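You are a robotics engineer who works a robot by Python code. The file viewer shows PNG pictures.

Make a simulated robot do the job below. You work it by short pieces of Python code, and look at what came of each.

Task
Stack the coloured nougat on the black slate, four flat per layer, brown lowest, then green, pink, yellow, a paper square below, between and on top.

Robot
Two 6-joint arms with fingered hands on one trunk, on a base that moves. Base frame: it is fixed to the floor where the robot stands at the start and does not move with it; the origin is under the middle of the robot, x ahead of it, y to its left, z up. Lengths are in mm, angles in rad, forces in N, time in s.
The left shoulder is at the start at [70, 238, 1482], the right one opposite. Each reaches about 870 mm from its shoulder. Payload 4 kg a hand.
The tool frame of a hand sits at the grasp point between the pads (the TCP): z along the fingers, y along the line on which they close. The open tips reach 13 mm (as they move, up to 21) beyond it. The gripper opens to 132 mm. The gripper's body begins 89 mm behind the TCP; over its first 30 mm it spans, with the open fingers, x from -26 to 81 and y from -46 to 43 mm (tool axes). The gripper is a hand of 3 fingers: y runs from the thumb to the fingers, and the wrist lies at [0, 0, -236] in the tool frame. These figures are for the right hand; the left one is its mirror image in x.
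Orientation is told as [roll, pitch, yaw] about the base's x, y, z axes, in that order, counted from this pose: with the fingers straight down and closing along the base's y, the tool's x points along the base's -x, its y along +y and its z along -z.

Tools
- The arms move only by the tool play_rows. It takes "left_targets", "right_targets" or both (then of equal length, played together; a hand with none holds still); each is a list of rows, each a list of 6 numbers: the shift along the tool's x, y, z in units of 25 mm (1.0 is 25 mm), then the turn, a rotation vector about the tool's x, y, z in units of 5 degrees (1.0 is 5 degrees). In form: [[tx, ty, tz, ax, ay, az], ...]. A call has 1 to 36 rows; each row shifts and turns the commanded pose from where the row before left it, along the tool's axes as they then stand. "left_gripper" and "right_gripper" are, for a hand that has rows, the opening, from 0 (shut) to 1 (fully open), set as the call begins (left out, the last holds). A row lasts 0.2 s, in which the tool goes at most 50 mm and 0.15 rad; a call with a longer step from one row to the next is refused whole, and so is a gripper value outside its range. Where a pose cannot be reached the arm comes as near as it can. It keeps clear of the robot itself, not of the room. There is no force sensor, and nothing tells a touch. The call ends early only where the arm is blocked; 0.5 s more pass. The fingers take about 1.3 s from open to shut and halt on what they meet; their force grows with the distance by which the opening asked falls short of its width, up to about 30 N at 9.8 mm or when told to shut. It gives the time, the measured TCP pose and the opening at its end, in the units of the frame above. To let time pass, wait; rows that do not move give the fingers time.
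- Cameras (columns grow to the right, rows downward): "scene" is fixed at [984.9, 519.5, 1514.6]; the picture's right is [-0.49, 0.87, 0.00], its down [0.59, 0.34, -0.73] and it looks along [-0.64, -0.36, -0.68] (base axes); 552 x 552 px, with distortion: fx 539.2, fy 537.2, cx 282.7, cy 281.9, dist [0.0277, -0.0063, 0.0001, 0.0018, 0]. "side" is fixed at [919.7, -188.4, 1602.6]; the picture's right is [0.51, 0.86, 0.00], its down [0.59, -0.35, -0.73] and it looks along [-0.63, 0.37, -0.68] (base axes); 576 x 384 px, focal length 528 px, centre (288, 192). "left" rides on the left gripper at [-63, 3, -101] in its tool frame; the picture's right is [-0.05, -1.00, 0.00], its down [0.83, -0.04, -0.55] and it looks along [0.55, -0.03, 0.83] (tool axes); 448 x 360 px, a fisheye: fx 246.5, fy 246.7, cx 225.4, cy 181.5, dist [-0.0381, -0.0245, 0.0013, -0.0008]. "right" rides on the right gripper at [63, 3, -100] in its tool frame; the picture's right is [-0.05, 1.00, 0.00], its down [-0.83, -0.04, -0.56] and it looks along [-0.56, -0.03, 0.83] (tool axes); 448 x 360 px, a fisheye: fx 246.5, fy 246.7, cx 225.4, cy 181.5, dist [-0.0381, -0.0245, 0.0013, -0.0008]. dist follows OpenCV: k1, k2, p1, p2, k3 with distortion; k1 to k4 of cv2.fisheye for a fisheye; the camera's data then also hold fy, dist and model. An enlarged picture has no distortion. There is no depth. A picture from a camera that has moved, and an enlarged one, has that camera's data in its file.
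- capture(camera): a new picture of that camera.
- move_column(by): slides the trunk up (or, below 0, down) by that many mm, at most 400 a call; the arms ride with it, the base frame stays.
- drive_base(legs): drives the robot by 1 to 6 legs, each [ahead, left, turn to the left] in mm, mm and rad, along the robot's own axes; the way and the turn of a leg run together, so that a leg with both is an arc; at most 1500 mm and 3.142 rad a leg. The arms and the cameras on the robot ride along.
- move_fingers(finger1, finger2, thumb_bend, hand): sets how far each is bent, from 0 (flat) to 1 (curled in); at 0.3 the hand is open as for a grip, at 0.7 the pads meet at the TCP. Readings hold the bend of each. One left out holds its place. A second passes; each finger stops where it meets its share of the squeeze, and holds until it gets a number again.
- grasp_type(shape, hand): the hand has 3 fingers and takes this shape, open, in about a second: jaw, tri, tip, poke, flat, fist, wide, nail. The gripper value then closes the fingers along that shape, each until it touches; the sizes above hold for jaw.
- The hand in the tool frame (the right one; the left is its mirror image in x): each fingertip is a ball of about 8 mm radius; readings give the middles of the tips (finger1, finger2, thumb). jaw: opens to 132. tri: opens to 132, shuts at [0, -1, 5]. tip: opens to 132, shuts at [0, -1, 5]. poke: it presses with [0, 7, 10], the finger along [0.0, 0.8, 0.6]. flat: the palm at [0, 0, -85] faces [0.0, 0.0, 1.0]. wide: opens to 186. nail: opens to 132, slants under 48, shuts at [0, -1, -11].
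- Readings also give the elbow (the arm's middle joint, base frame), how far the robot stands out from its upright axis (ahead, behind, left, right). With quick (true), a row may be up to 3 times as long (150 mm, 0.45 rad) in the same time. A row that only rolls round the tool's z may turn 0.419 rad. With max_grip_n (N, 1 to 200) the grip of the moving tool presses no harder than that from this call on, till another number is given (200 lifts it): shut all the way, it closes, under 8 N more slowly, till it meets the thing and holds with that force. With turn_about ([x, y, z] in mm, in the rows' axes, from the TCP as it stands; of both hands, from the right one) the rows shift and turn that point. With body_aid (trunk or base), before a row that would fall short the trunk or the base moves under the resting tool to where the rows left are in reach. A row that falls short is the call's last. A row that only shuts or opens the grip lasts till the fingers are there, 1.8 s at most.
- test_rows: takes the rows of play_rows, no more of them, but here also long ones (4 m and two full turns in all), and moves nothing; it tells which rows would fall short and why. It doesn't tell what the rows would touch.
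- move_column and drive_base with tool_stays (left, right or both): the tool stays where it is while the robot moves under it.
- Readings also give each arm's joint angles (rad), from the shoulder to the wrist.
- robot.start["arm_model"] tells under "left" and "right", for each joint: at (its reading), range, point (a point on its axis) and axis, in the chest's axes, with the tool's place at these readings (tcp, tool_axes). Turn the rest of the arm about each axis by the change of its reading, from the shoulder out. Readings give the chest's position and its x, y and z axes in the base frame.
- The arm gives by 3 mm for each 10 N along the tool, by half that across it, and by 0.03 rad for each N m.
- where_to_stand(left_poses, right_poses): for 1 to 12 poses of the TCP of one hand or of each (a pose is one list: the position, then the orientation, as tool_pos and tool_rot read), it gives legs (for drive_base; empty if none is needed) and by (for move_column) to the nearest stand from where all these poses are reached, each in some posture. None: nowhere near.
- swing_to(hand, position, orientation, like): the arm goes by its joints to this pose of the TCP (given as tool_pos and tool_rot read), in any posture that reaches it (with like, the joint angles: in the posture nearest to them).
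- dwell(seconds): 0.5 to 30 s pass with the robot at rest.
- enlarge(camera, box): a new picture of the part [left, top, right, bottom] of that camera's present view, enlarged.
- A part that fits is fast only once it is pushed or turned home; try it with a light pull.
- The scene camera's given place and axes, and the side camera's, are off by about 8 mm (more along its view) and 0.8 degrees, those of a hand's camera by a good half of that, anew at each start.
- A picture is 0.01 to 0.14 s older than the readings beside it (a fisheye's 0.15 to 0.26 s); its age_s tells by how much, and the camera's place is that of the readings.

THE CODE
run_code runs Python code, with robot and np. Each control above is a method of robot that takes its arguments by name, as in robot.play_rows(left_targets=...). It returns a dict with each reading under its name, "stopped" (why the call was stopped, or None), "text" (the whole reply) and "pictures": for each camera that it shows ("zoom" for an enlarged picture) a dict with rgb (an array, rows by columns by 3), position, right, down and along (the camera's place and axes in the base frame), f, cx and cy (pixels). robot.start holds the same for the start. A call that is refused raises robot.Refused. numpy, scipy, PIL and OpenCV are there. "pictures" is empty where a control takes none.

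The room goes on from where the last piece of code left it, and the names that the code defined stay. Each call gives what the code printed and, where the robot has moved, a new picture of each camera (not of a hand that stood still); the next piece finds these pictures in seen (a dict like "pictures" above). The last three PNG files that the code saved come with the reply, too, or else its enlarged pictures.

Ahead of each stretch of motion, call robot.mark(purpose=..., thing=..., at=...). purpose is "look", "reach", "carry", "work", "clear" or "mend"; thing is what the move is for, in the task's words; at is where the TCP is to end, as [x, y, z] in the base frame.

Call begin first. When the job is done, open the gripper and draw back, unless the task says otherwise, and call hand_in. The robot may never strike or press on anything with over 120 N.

Request:
begin()

```text
The code runs in /workdir/runs/start0.
time_s: 0.0
left_tool_pos: [397.8, 480.3, 1104.2]
left_tool_rot: [-0.002, 0.001, 0.001]
left_gripper_width: 131.9
left_shape: jaw
left_bend: [0.3, 0.3, 0.3]
left_fingertips: [[-12.0, 73.8, 5.0], [12.5, 74.6, 5.4], [0.1, -75.1, 4.0]]
left_joint angles: [-0.124, 1.187, 0.0, 1.854, 1.168, -1.555, 1.833]
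left_elbow: [85.6, 535.2, 1356.5]
right_tool_pos: [432.1, -237.7, 1032.5]
right_tool_rot: [-0.002, 0.001, 0.0]
right_gripper_width: 132.0
right_shape: jaw
right_bend: [0.3, 0.3, 0.3]
right_fingertips: [[12.6, 74.3, 5.1], [-12.7, 73.9, 4.9], [0.0, -74.5, 4.4]]
right_joint angles: [0.098, 0.0, 0.0, 1.899, 0.0, -1.997, -1.571]
right_elbow: [132.7, -236.5, 1165.8]
trunk travel left (down, up): [-927.0, 13.0]
robot x, y, heading: [0.8, 3.5, 0.004]
stands out: [486.0, 235.0, 608.0, 322.0]
chest position: [1.3, 2.0, 1481.7]
chest axes: [[1.0, 0.0, -0.0018], [0.0, 1.0, -0.0011], [0.0018, 0.0011, 1.0]]
at 0 s; pictures: scene, right, left, side
```

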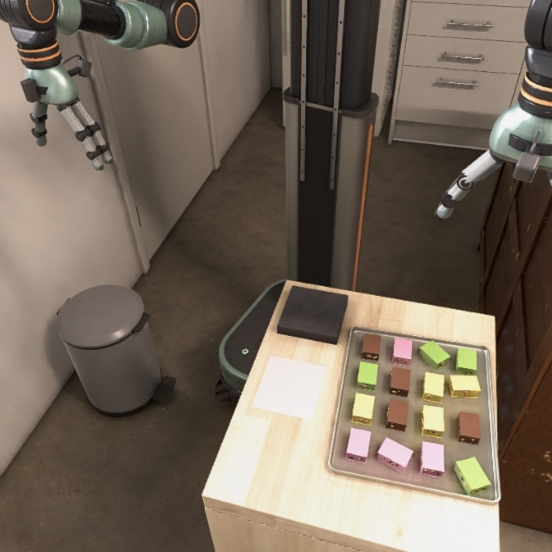

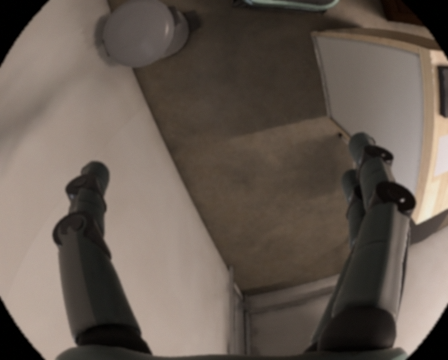

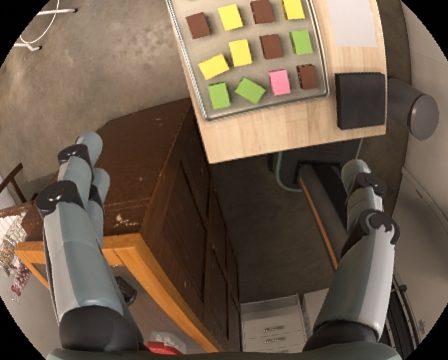

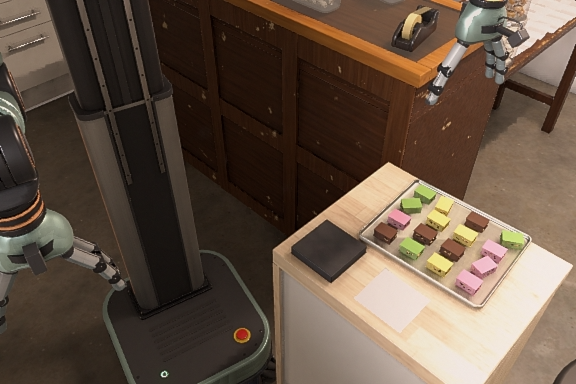

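```python
print(robot.start.keys())
for k,v in robot.start['pictures'].items():
    print(k,{a:b for a,b in v.items() if a!='rgb'})
print(robot.start['arm_model'])
a=robot.enlarge(camera='scene',box=[240,270,390,420])
b=robot.enlarge(camera='scene',box=[320,320,510,510])
c=robot.enlarge(camera='side',box=[280,210,450,350])
for r in (a,b,c): print({a:b for a,b in r['pictures']['zoom'].items() if a!='rgb'}, r['pictures']['zoom']['rgb'].shape)
```

```text
dict_keys(['stopped', 'text', 'time_s', 'left_tool_pos', 'left_tool_rot', 'left_gripper_width', 'left_shape', 'left_bend', 'left_fingertips', 'left_joint angles', 'left_elbow', 'right_tool_pos', 'right_tool_rot', 'right_gripper_width', 'right_shape', 'right_bend', 'right_fingertips', 'right_joint angles', 'right_elbow', 'trunk travel left (down, up)', 'robot x, y, heading', 'stands out', 'chest position', 'chest axes', 'pictures', 'arm_model'])
scene {'position': array([ 984.9,  519.5, 1514.6]), 'right': array([-0.4941,  0.8694,  0.    ]), 'down': array([ 0.5927,  0.3369, -0.7316]), 'along': array([-0.6361, -0.3615, -0.6817]), 'f': 539.2, 'cx': 282.7, 'cy': 281.9, 'fy': 537.2, 'dist': array([ 0.0277, -0.0063,  0.0001,  0.0018,  0.    ]), 'model': 'radial', 'age_s': 0.049}
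right {'position': array([ 369.6, -233.7, 1131.3]), 'right': array([ 5.300e-02,  9.985e-01, -9.000e-04]), 'down': array([ 0.8313, -0.0436,  0.5541]), 'along': array([ 0.5533, -0.0302, -0.8324]), 'f': 246.5, 'cx': 225.4, 'cy': 181.5, 'fy': 246.7, 'dist': array([-0.0381, -0.0245,  0.0013, -0.0008]), 'model': 'fisheye', 'age_s': 0.177}
left {'position': array([ 461.4,  482.7, 1204.3]), 'right': array([ 0.0512, -0.9987,  0.0017]), 'down': array([-0.8301, -0.0417,  0.5561]), 'along': array([-0.5553, -0.0299, -0.8311]), 'f': 246.5, 'cx': 225.4, 'cy': 181.5, 'fy': 246.7, 'dist': array([-0.0381, -0.0245,  0.0013, -0.0008]), 'model': 'fisheye', 'age_s': 0.203}
side {'position': array([ 919.7, -188.4, 1602.6]), 'right': array([0.5107, 0.8597, 0.    ]), 'down': array([ 0.5887, -0.3497, -0.7287]), 'along': array([-0.6265,  0.3722, -0.6848]), 'f': 527.5, 'cx': 288.0, 'cy': 192.0, 'age_s': 0.046}
{'left': {'at': [-0.12444, 1.18613, 0.0, 1.85337, 1.16745, -1.55474, 1.83225], 'range': [[-1.15192, 2.96706], [-0.40143, 2.56563], [0.0, 0.0], [0.03491, 2.51327], [-2.86234, 2.86234], [-2.00713, 2.00713], [-3.00197, 3.00197]], 'point': [[67.4, 166.3, 0.7], [67.4, 236.1, 0.8], [63.0, 325.2, -34.9], [82.3, 533.3, -121.9], [186.8, 533.9, -135.0], [394.0, 478.4, -138.0], [394.2, 478.5, -193.0]], 'axis': [[0.0, -1.0, -0.0011], [0.9925, 0.0001, -0.1223], [0.0, 0.0, 0.0], [-0.1134, -0.3743, -0.9204], [-0.9659, 0.2584, 0.0139], [-0.2585, -0.966, -0.0018], [-0.0025, -0.0012, 1.0]], 'slides': [False, False, False, False, False, False, False], 'tcp': [394.6, 478.7, -374.3], 'tool_axes': [[-1.0, 0.0, -0.0025], [0.0, 1.0, 0.0012], [0.0025, 0.0012, -1.0]]}, 'right': {'at': [0.09774, 0.00035, 0.0, 1.89909, 0.00052, -1.99596, -1.57062], 'range': [[-1.15192, 2.96706], [-0.40143, 2.56563], [0.0, 0.0], [0.03491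, 2.51327], [-2.86234, 2.86234], [-2.00713, 2.00713], [-3.00197, 3.00197]], 'point': [[67.4, -169.5, 0.4], [67.4, -239.3, 0.3], [76.9, -239.2, -95.4], [129.0, -239.1, -315.7], [233.2, -239.1, -301.0], [428.4, -239.1, -212.0], [428.6, -239.1, -267.0]], 'axis': [[0.0, -1.0, -0.0011], [-0.9951, 0.0001, -0.0993], [0.0, 0.0, 0.0], [0.0, -1.0, -0.0007], [0.9099, -0.0003, 0.4149], [0.0001, -1.0, -0.0011], [0.0026, 0.0011, -1.0]], 'slides': [False, False, False, False, False, False, False], 'tcp': [429.0, -238.9, -448.4], 'tool_axes': [[-1.0, 0.0001, -0.0026], [0.0001, 1.0, 0.0011], [0.0026, 0.0011, -1.0]]}}
{'position': array([ 984.9,  519.5, 1514.6]), 'right': array([-0.4941,  0.8694,  0.    ]), 'down': array([ 0.5927,  0.3369, -0.7316]), 'along': array([-0.6361, -0.3615, -0.6817]), 'f': 1979.8, 'cx': 157.8, 'cy': 43.9, 'age_s': 0.049} (552, 552, 3)
{'position': array([ 984.9,  519.5, 1514.6]), 'right': array([-0.4941,  0.8694,  0.    ]), 'down': array([ 0.5927,  0.3369, -0.7316]), 'along': array([-0.6361, -0.3615, -0.6817]), 'f': 1567.7, 'cx': -105.9, 'cy': -110.4, 'age_s': 0.049} (552, 552, 3)
{'position': array([ 919.7, -188.4, 1602.6]), 'right': array([0.5107, 0.8597, 0.    ]), 'down': array([ 0.5887, -0.3497, -0.7287]), 'along': array([-0.6265,  0.3722, -0.6848]), 'f': 1446.9, 'cx': 76.8, 'cy': -49.4, 'age_s': 0.046} (384, 576, 3)
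at 0 s; pictures: 002_zoom.png, 003_zoom.png, 004_zoom.png
```

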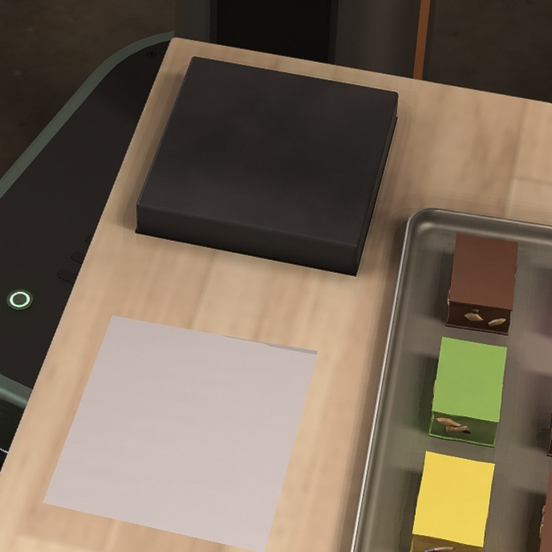

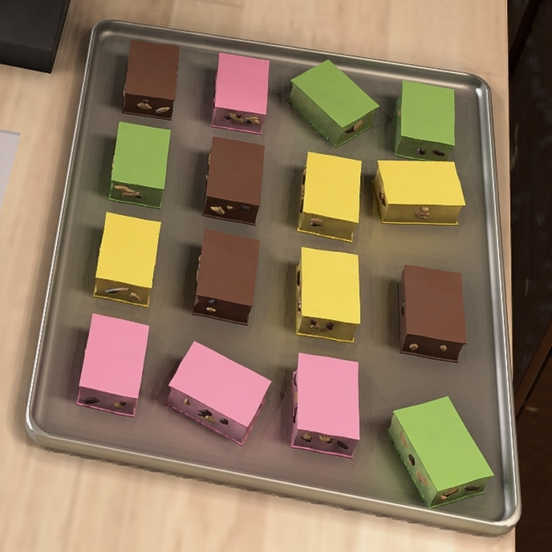

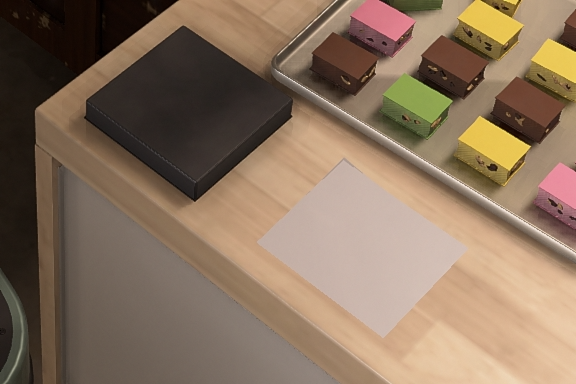

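```python
a=robot.enlarge(camera='scene',box=[246,342,338,434])
b=robot.enlarge(camera='side',box=[345,262,441,342])
c=robot.enlarge(camera='scene',box=[295,345,335,385])
```

```text
at 0 s; pictures: 005_zoom.png, 006_zoom.png, 007_zoom.png
```

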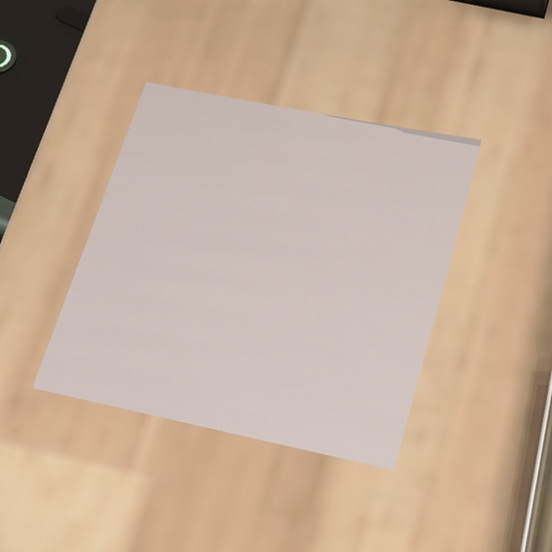

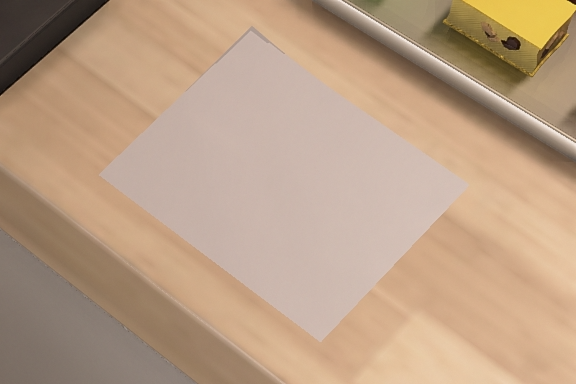

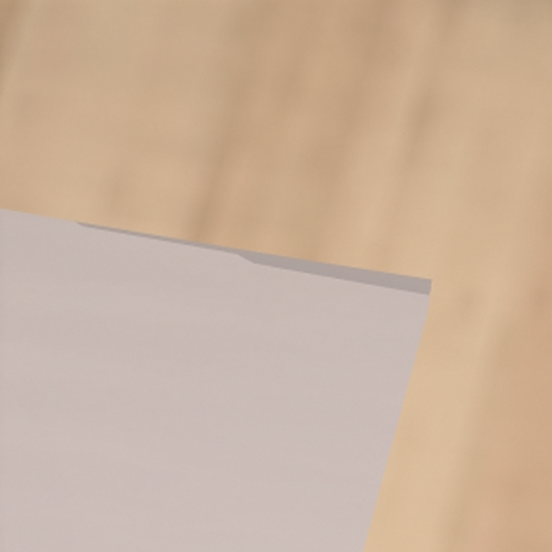

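```python
import cv2, json
from PIL import Image
from scipy.spatial.transform import Rotation as Rot
def ray(c,u,v):
    fy=c.get('fy',c['f'])
    K=np.array([[c['f'],0,c['cx']],[0,fy,c['cy']],[0,0,1.]])
    p=np.array([[[u,v]]],float)
    if c.get('model')=='fisheye':
        x,y=cv2.fisheye.undistortPoints(p,K,np.array(c['dist'],float))[0,0]
    elif c.get('model')=='radial':
        x,y=cv2.undistortPoints(p,K,np.array(c['dist'],float))[0,0]
    else:
        x,y=(u-c['cx'])/c['f'],(v-c['cy'])/fy
    d=np.array(c['right'])*x+np.array(c['down'])*y+np.array(c['along'])
    return np.array(c['position'],float),d/np.linalg.norm(d)
def proj(c,P):
    P=np.atleast_2d(np.array(P,float))-c['position']
    q=np.stack([P@c['right'],P@c['down'],P@c['along']],1)
    fy=c.get('fy',c['f'])
    K=np.array([[c['f'],0,c['cx']],[0,fy,c['cy']],[0,0,1.]])
    if c.get('model')=='fisheye':
        return cv2.fisheye.projectPoints(q[:,None,:],np.zeros(3),np.zeros(3),K,np.array(c['dist'],float))[0][:,0]
    return cv2.projectPoints(q,np.zeros(3),np.zeros(3),K,np.array(c.get('dist',np.zeros(5)),float))[0][:,0]
def onz(c,u,v,z):
    o,d=ray(c,u,v); return o+d*(z-o[2])/d[2]
def tri(*obs):
    A=np.zeros((3,3));b=np.zeros(3);rs=[]
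    for c,u,v in obs:
        o,d=ray(c,u,v);M=np.eye(3)-np.outer(d,d);A+=M;b+=M@o;rs.append((o,M))
    P=np.linalg.solve(A,b)
    return P,[round(np.linalg.norm(M@(P-o)),1) for o,M in rs]
np.set_printoptions(precision=1,suppress=True)
za=a['pictures']['zoom'];zb=b['pictures']['zoom']
for p,q in [((146,83),(99,175)),((481,140),(252,26)),((394,470),(469,184)),((33,386),(321,342))]:
    print(tri((za,*p),(zb,*q)))
def zoom(cam,box): return robot.enlarge(camera=cam,box=box)['pictures']['zoom']
s1=zoom('scene',[268,268,360,360]); s2=zoom('side',[280,212,385,282]); s3=zoom('side',[350,170,545,310])
```

```text
(array([485.3, 210.2, 792.4]), [np.float64(1.6), np.float64(1.6)])
(array([460.2, 303.7, 797.1]), [np.float64(1.9), np.float64(1.9)])
(array([561.8, 329.9, 791.7]), [np.float64(0.8), np.float64(0.8)])
(array([586.8, 236.1, 792.7]), [np.float64(1.0), np.float64(1.0)])
at 0 s; pictures: 008_zoom.png, 009_zoom.png, 010_zoom.png
```

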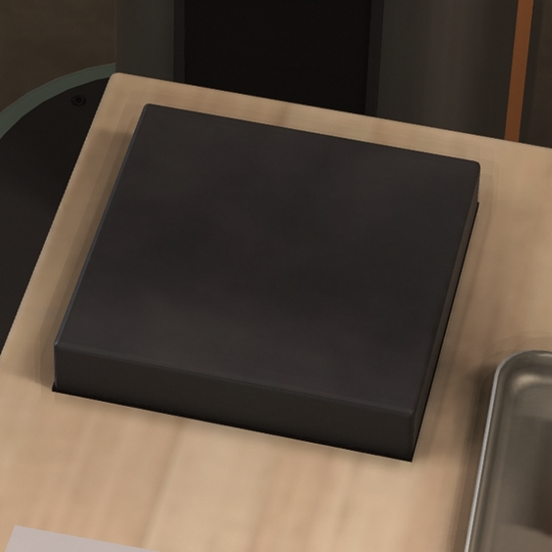

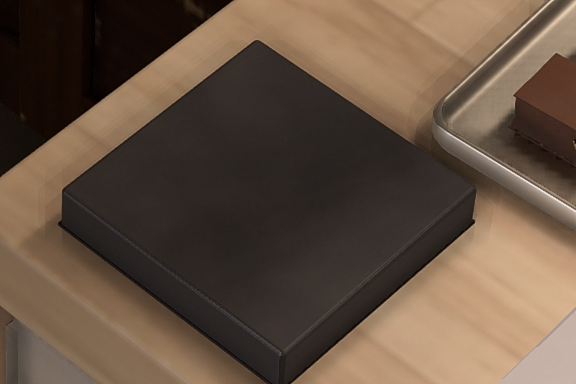

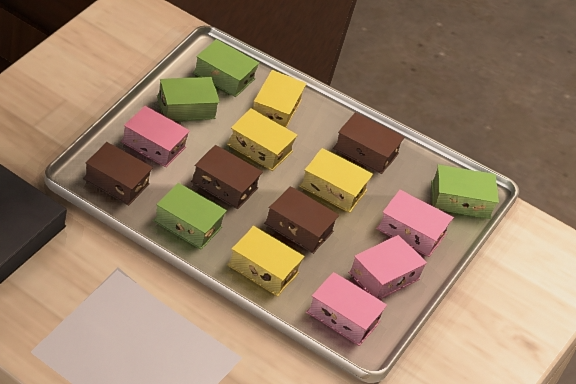

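```python
print('slate')
for p,q in [((146,104),(62,190)),((481,163),(256,40)),((414,412),(476,188)),((55,346),(283,353))]:
    print(tri((s1,*p),(s2,*q)))
print('slate bottom')
for p,q in [((412,461),(476,222))]:
    print(tri((s1,*p),(s2,*q)))
def enh(c,name,lo=None,hi=None,scale=2):
    g=c['rgb'].astype(float)
    if lo is None: lo,hi=np.percentile(g,2),np.percentile(g,98)
    im=np.clip((g-lo)/(hi-lo),0,1)*255
    im=Image.fromarray(im.astype(np.uint8)); im=im.resize((int(im.width*scale),int(im.height*scale)),Image.BICUBIC); im.save(name)
enh(za,'pa.png',170,215,1.6); enh(zb,'pb.png',160,210,1.8)
l1=zoom('left',[310,0,400,72]); enh(l1,'pl.png',100,240,2)
```

```text
slate
(array([331.8, 167.7, 811.8]), [np.float64(2.4), np.float64(2.4)])
(array([303.3, 270.7, 810.3]), [np.float64(3.1), np.float64(3.1)])
(array([406.6, 296.9, 811.3]), [np.float64(2.6), np.float64(2.6)])
(array([434.4, 194.4, 811.9]), [np.float64(1.4), np.float64(1.4)])
slate bottom
(array([407.8, 298.4, 792.3]), [np.float64(2.3), np.float64(2.3)])
at 0 s; pictures: pa.png, pb.png, pl.png
```

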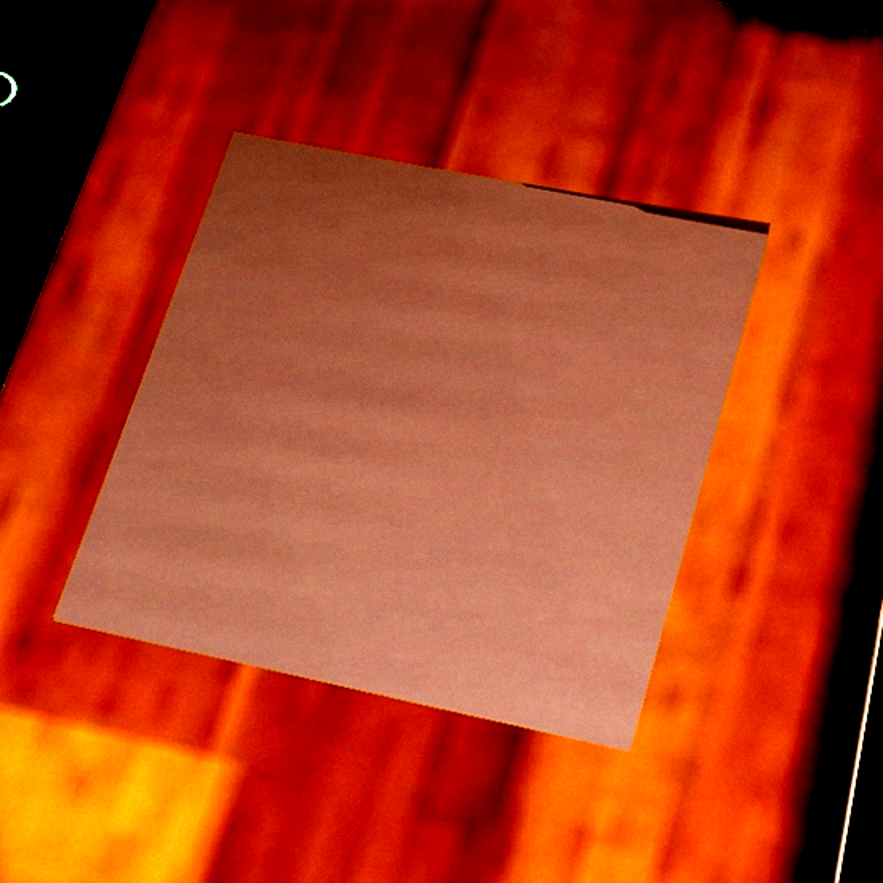

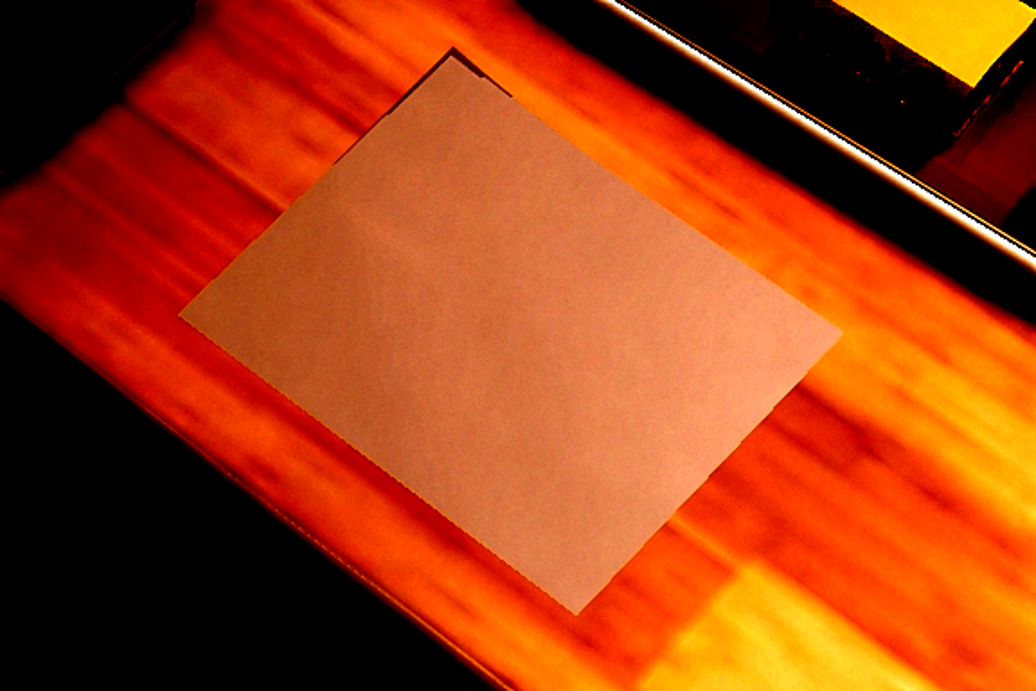

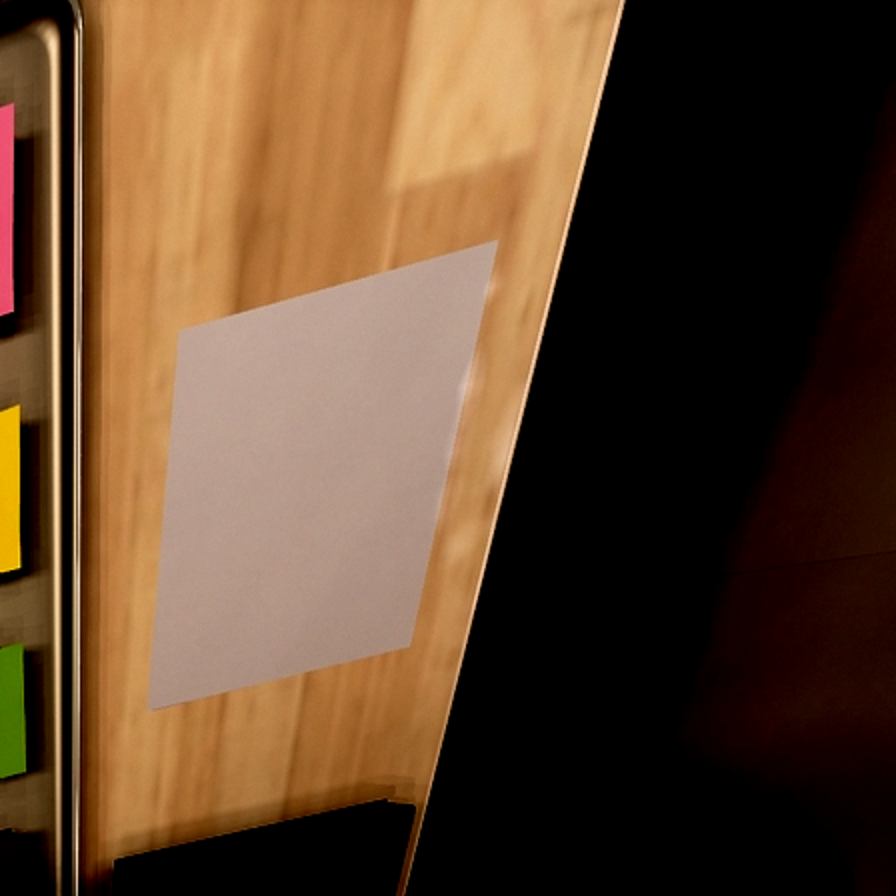

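```python
T1=zoom('scene',[335,325,505,495]); T2=zoom('side',[365,180,535,300]); T3=zoom('left',[160,0,335,125])
def save(c,name,scale=2):
    im=Image.fromarray(c['rgb']); im=im.resize((int(im.width*scale),int(im.height*scale)),Image.BICUBIC); im.save(name)
save(T1,'t1.png');save(T2,'t2.png');save(T3,'t3.png')
```

```text
at 0 s; pictures: t1.png, t2.png, t3.png
```

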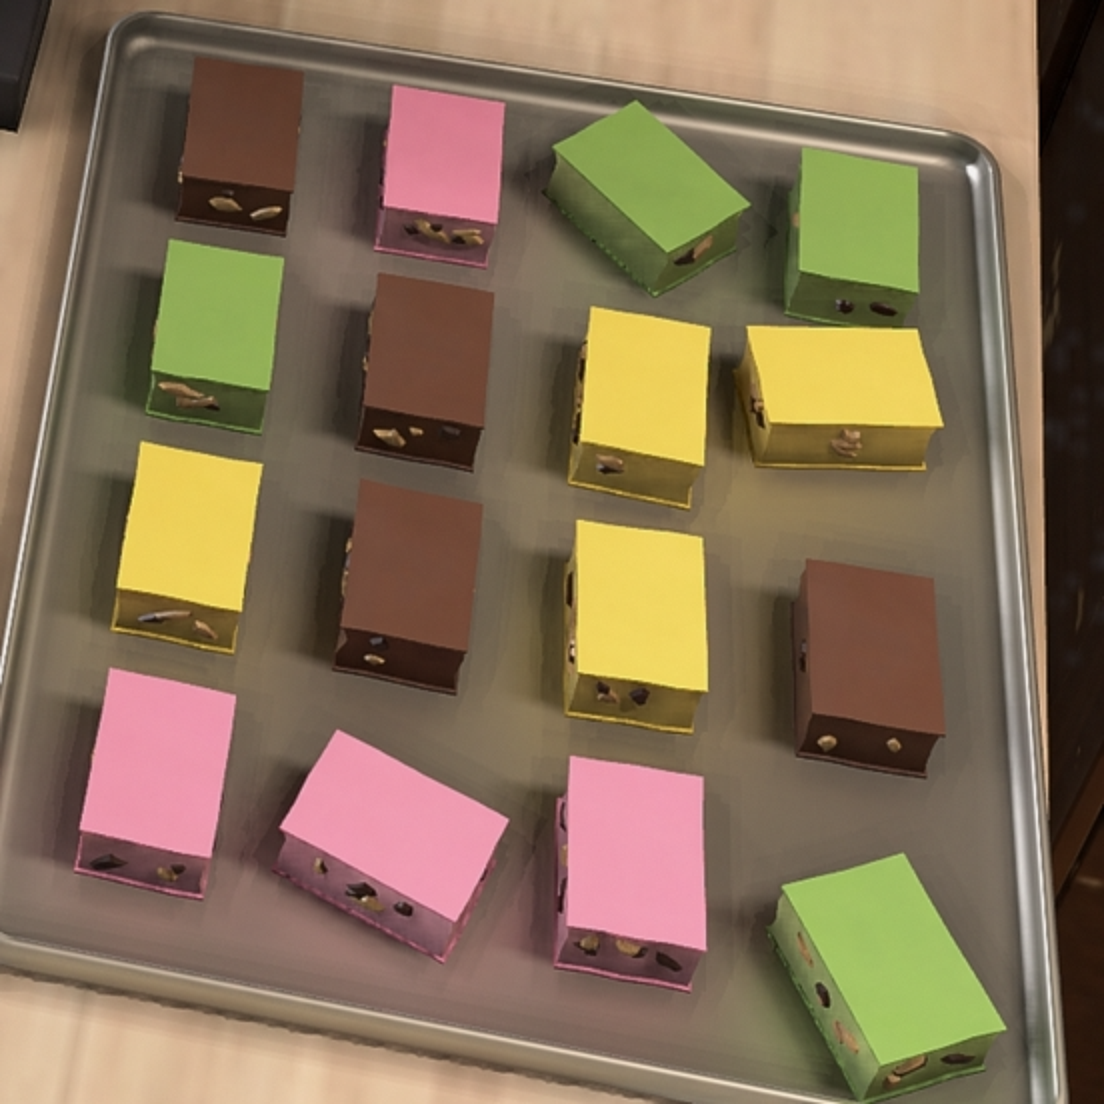

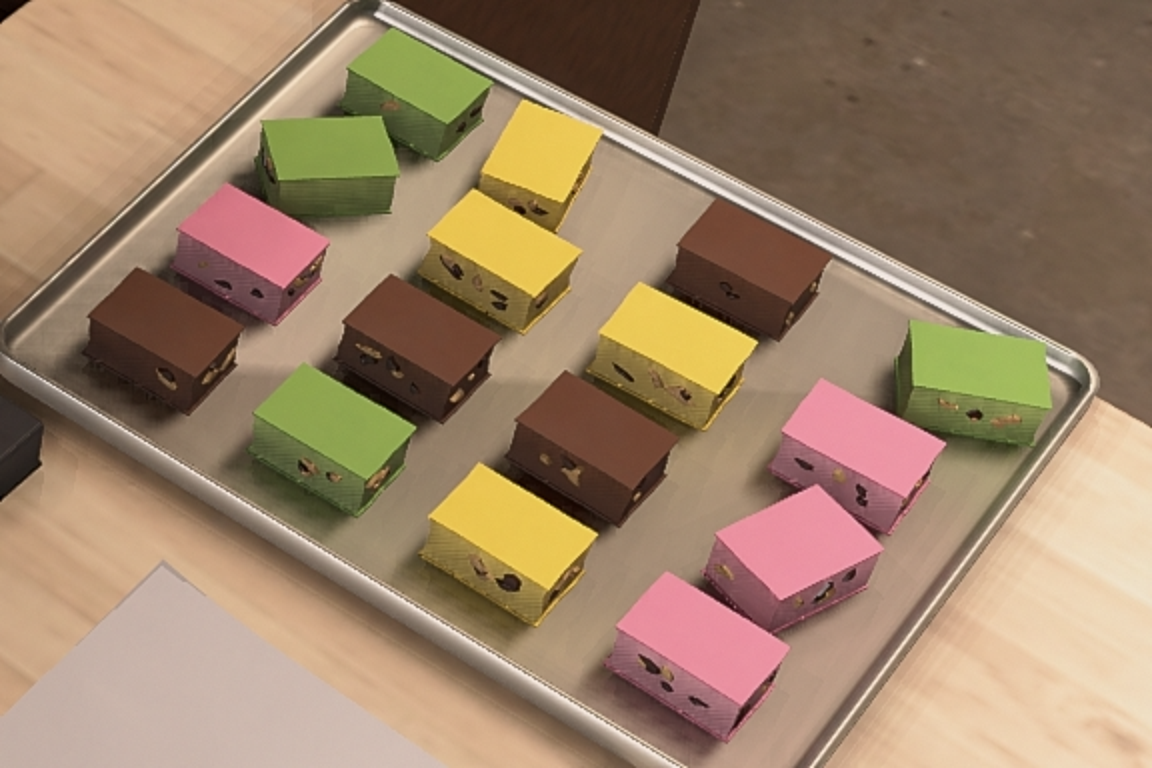

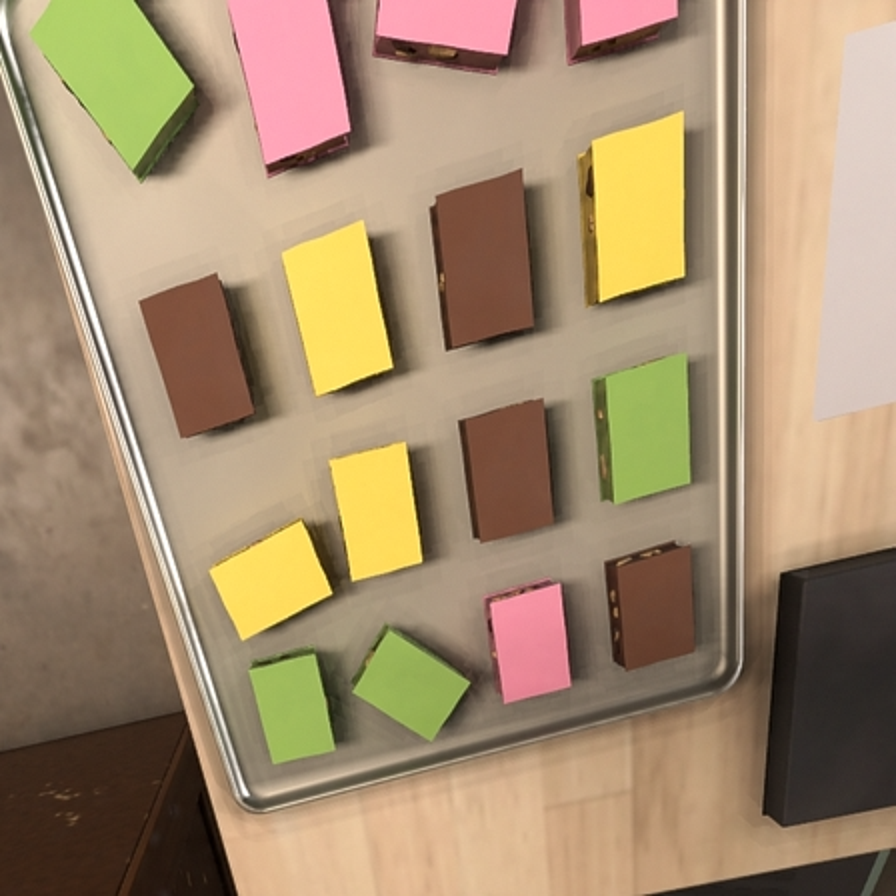

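```python
names=['r%dc%d'%(r,c) for r in range(4) for c in range(4)]
col=dict(zip(names,'brown pink green green green brown yellow yellow yellow brown yellow brown pink pink pink green'.split()))
O1=[[(195,58),(304,71),(293,191),(181,178)],[(393,86),(505,101),(498,224),(383,206)],[(637,101),(750,204),(670,254),(553,148)],[(803,149),(918,168),(918,291),(799,272)],
[(169,240),(284,257),(269,390),(152,370)],[(379,273),(495,292),(483,426),(364,404)],[(592,307),(711,327),(704,465),(580,442)],[(747,326),(919,329),(942,427),(767,423)],
[(141,443),(263,464),(243,611),(117,589)],[(360,481),(482,502),(467,651),(340,627)],[(577,520),(703,537),(708,691),(577,673)],[(807,560),(934,578),(945,735),(811,716)],
[(109,669),(236,695),(212,857),(80,831)],[(337,730),(509,819),(457,921),(279,828)],[(570,757),(703,776),(706,949),(568,927)],[(783,886),(905,854),(1006,1029),(879,1066)]]
O2=[[(89,317),(135,268),(243,325),(198,375)],[(177,229),(226,184),(330,243),(284,288)],[(261,120),(381,116),(399,176),(278,181)],[(346,68),(391,28),(493,82),(449,124)],
[(251,412),(303,364),(416,427),(366,479)],[(343,321),(391,275),(501,336),(453,384)],[(427,234),(474,190),(582,252),(535,297)],[(481,171),(524,100),(603,128),(560,202)],
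[(428,517),(481,463),(598,535),(546,590)],[(515,420),(565,371),(680,438),(629,489)],[(599,331),(642,283),(757,343),(716,393)],[(677,245),(718,200),(831,258),(789,305)],
[(616,627),(667,572),(789,646),(738,704)],[(715,536),(818,485),(883,549),(778,601)],[(781,432),(823,379),(945,444),(902,499)],[(912,383),(910,321),(1046,341),(1050,407)]]
O3=[[(694,652),(626,669),(617,562),(691,545)],[(571,687),(504,703),(490,599),(561,583)],[(432,741),(354,691),(392,629),(470,683)],[(335,751),(273,764),(250,667),(315,654)],
[(691,485),(614,503),(606,374),(687,353)],[(553,524),(479,542),(464,420),(543,399)],[(423,563),(351,581),(329,460),(405,442)],[(332,594),(243,640),(210,569),(302,521)],
[(685,277),(599,303),(592,141),(683,111)],[(534,327),(450,349),(435,195),(522,169)],[(393,369),(317,395),(282,253),(363,221)],[(254,414),(181,438),(139,301),(217,274)]]
for i,n in enumerate(names):
    P=[]
    for k in range(4):
        ob=[(T1,O1[i][k][0]/2,O1[i][k][1]/2),(T2,O2[i][k][0]/2,O2[i][k][1]/2)]
        p,e=tri(*ob)
        P.append(p)
    P=np.array(P)
    s=''
    if i<12:
        Q=np.array([onz(T3,O3[i][k][0]/2,O3[i][k][1]/2,P[:,2].mean()) for k in range(4)]); s=Q.mean(0)
    print(n,col[n],P.mean(0),[round(np.linalg.norm(P[k]-P[(k+1)%4]),1) for k in range(4)],e,s)
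f1=zoom('side',[415,50,515,117]); f2=zoom('scene',[20,100,120,200]); f3=zoom('scene',[420,150,500,230])
S=robot.start
def Rof(rpy): return Rot.from_euler('xyz',rpy).as_matrix()@np.diag([-1.,1,-1])
def tips(r,h): return np.array(r[h+'_tool_pos'])+np.array(r[h+'_fingertips'])@Rof(r[h+'_tool_rot']).T
def draw(c,pts,name,scale=2,rad=8):
    im=cv2.resize(c['rgb'],None,fx=scale,fy=scale,interpolation=cv2.INTER_CUBIC)
    for P in pts:
        u,v=(proj(c,P)[0]+0.5)*scale-0.5; d=np.linalg.norm(P-c['position'])
        cv2.circle(im,(int(round(u)),int(round(v))),max(1,int(rad*c['f']/d*scale)),(255,0,0),1); cv2.circle(im,(int(round(u)),int(round(v))),1,(255,0,0),1)
    Image.fromarray(im).save(name)
draw(f1,tips(S,'left'),'f1.png');draw(f2,tips(S,'right'),'f2.png',1.5);draw(f3,tips(S,'left'),'f3.png',1.5)
```

```text
r0c0 brown [393.4 355.1 813.4] [np.float64(28.7), np.float64(40.8), np.float64(28.4), np.float64(40.8)] [np.float64(1.7), np.float64(1.7)] [411.5 341.9 813.4]
r0c1 pink [377.2 404.2 812.8] [np.float64(28.8), np.float64(40.3), np.float64(28.9), np.float64(40.9)] [np.float64(2.5), np.float64(2.5)] [395.5 389.7 812.8]
r0c2 green [357.5 453.1 811.9] [np.float64(40.9), np.float64(27.4), np.float64(41.2), np.float64(29.2)] [np.float64(3.0), np.float64(3.0)] [376.3 436.8 811.9]
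r0c3 green [345.2 503.4 811.7] [np.float64(28.8), np.float64(41.3), np.float64(28.8), np.float64(41.5)] [np.float64(3.0), np.float64(3.0)] [364.  486.7 811.7]
r1c0 green [452.8 373.5 813. ] [np.float64(28.5), np.float64(40.8), np.float64(28.4), np.float64(41.0)] [np.float64(1.7), np.float64(1.7)] [469.9 360.3 813. ]
r1c1 brown [437.1 423.  812.9] [np.float64(28.5), np.float64(40.8), np.float64(28.4), np.float64(40.4)] [np.float64(1.9), np.float64(1.9)] [454.3 409.  812.9]
r1c2 yellow [421.  472.6 811.9] [np.float64(28.7), np.float64(41.0), np.float64(29.0), np.float64(40.8)] [np.float64(2.2), np.float64(2.2)] [438.7 457.3 811.9]
r1c3 yellow [394.7 513.6 811.6] [np.float64(42.0), np.float64(28.1), np.float64(41.6), np.float64(27.6)] [np.float64(2.2), np.float64(2.2)] [413.1 497.2 811.6]
r2c0 yellow [512.6 392.3 812.5] [np.float64(29.0), np.float64(40.5), np.float64(28.9), np.float64(40.6)] [np.float64(1.1), np.float64(1.1)] [528.9 378.9 812.5]
r2c1 brown [496.8 441.3 812.1] [np.float64(28.3), np.float64(40.6), np.float64(28.6), np.float64(40.2)] [np.float64(1.2), np.float64(1.2)] [513.4 427.5 812.1]
r2c2 yellow [480.9 491.1 811.6] [np.float64(28.7), np.float64(40.0), np.float64(28.9), np.float64(40.3)] [np.float64(1.5), np.float64(1.5)] [498.1 475.9 811.6]
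r2c3 brown [464.5 541.  810. ] [np.float64(28.4), np.float64(40.1), np.float64(28.8), np.float64(39.8)] [np.float64(1.7), np.float64(1.7)] [482.6 525.  810. ]
r3c0 pink [572.4 410.8 812.3] [np.float64(28.7), np.float64(40.0), np.float64(28.7), np.float64(40.0)] [np.float64(0.4), np.float64(0.4)] 
r3c1 pink [560.7 461.8 811.5] [np.float64(41.1), np.float64(27.8), np.float64(41.7), np.float64(28.0)] [np.float64(1.0), np.float64(1.0)] 
r3c2 pink [540.6 510.  810.7] [np.float64(28.7), np.float64(40.4), np.float64(28.7), np.float64(39.9)] [np.float64(1.2), np.float64(1.2)] 
r3c3 green [537.1 565.5 810.3] [np.float64(29.1), np.float64(41.3), np.float64(29.1), np.float64(41.4)] [np.float64(1.0), np.float64(1.0)]
at 0 s; pictures: f1.png, f2.png, f3.png
```

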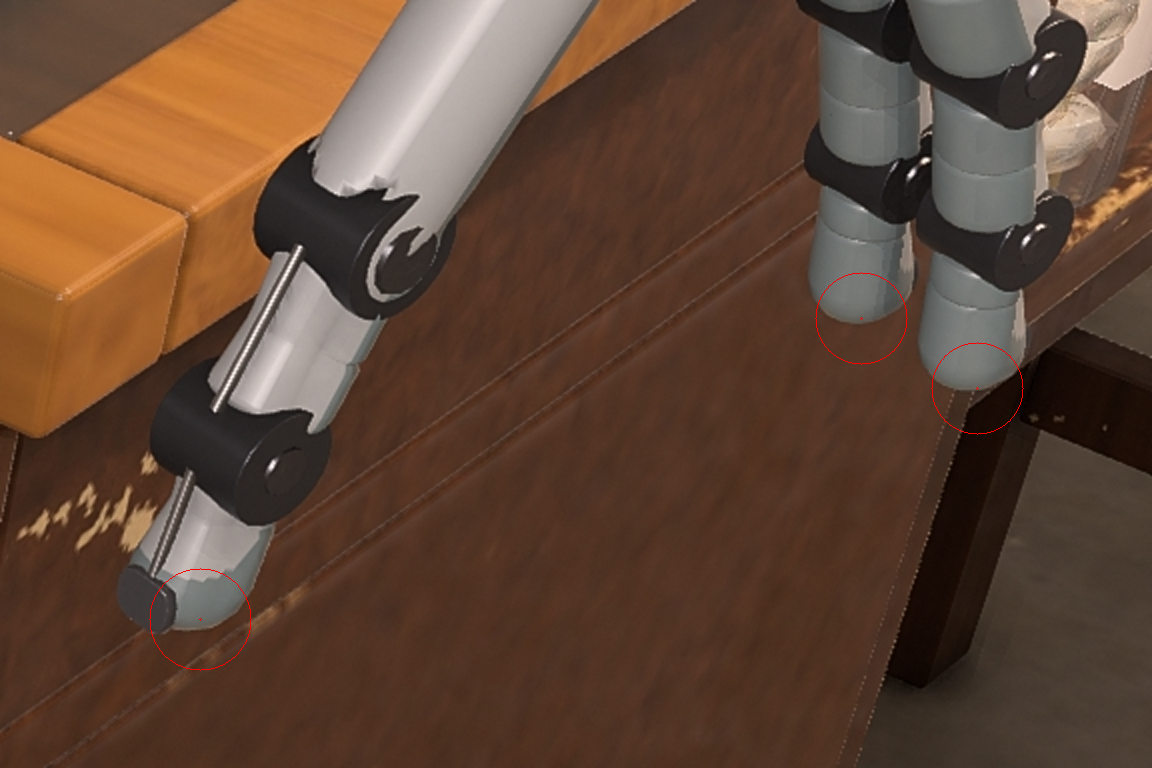

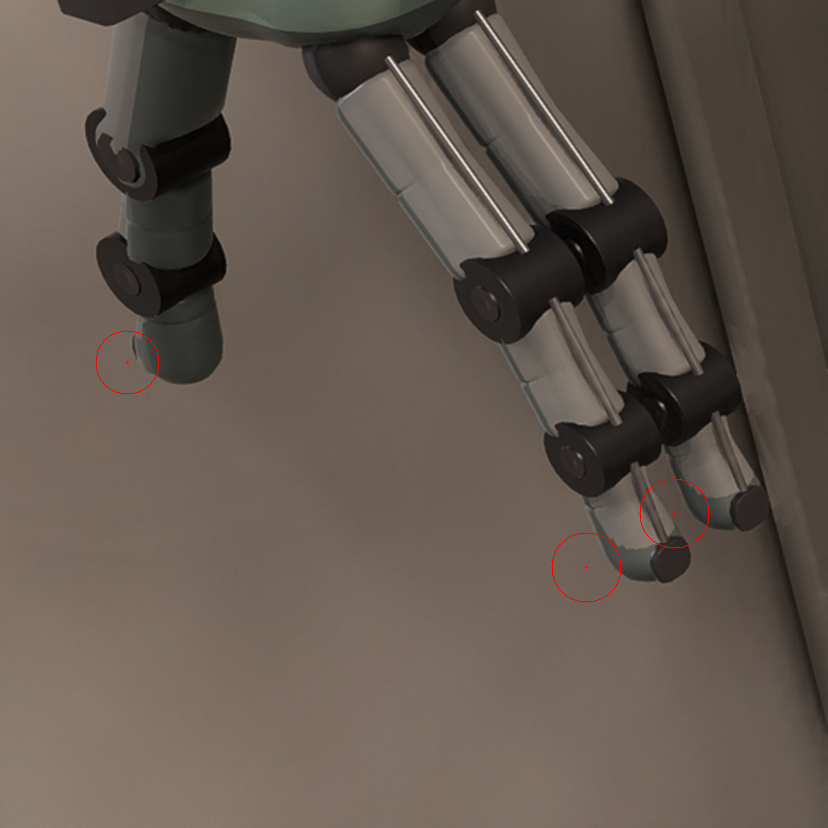

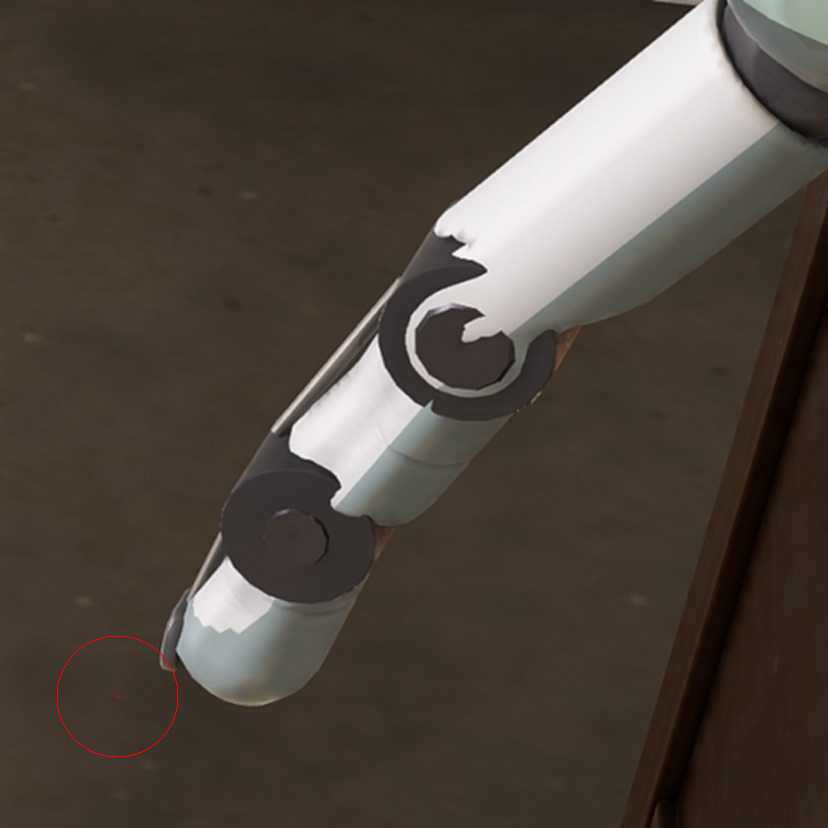

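```python
g1=zoom('left',[40,110,140,230]); g2=zoom('left',[320,140,420,220])
draw(g1,tips(S,'left'),'g1.png');draw(g2,tips(S,'left'),'g2.png')
f4=zoom('side',[60,230,156,300]); draw(f4,tips(S,'right'),'f4.png')
print(tips(S,'left'),tips(S,'right'))
```

```text
[[ 409.7  554.1 1099. ]
 [ 385.2  554.9 1098.7]
 [ 397.8  405.2 1100.4]] [[ 419.5 -163.4 1027.3]
 [ 444.8 -163.8 1027.4]
 [ 432.1 -312.2 1028.2]]
at 0 s; pictures: g1.png, g2.png, f4.png
```

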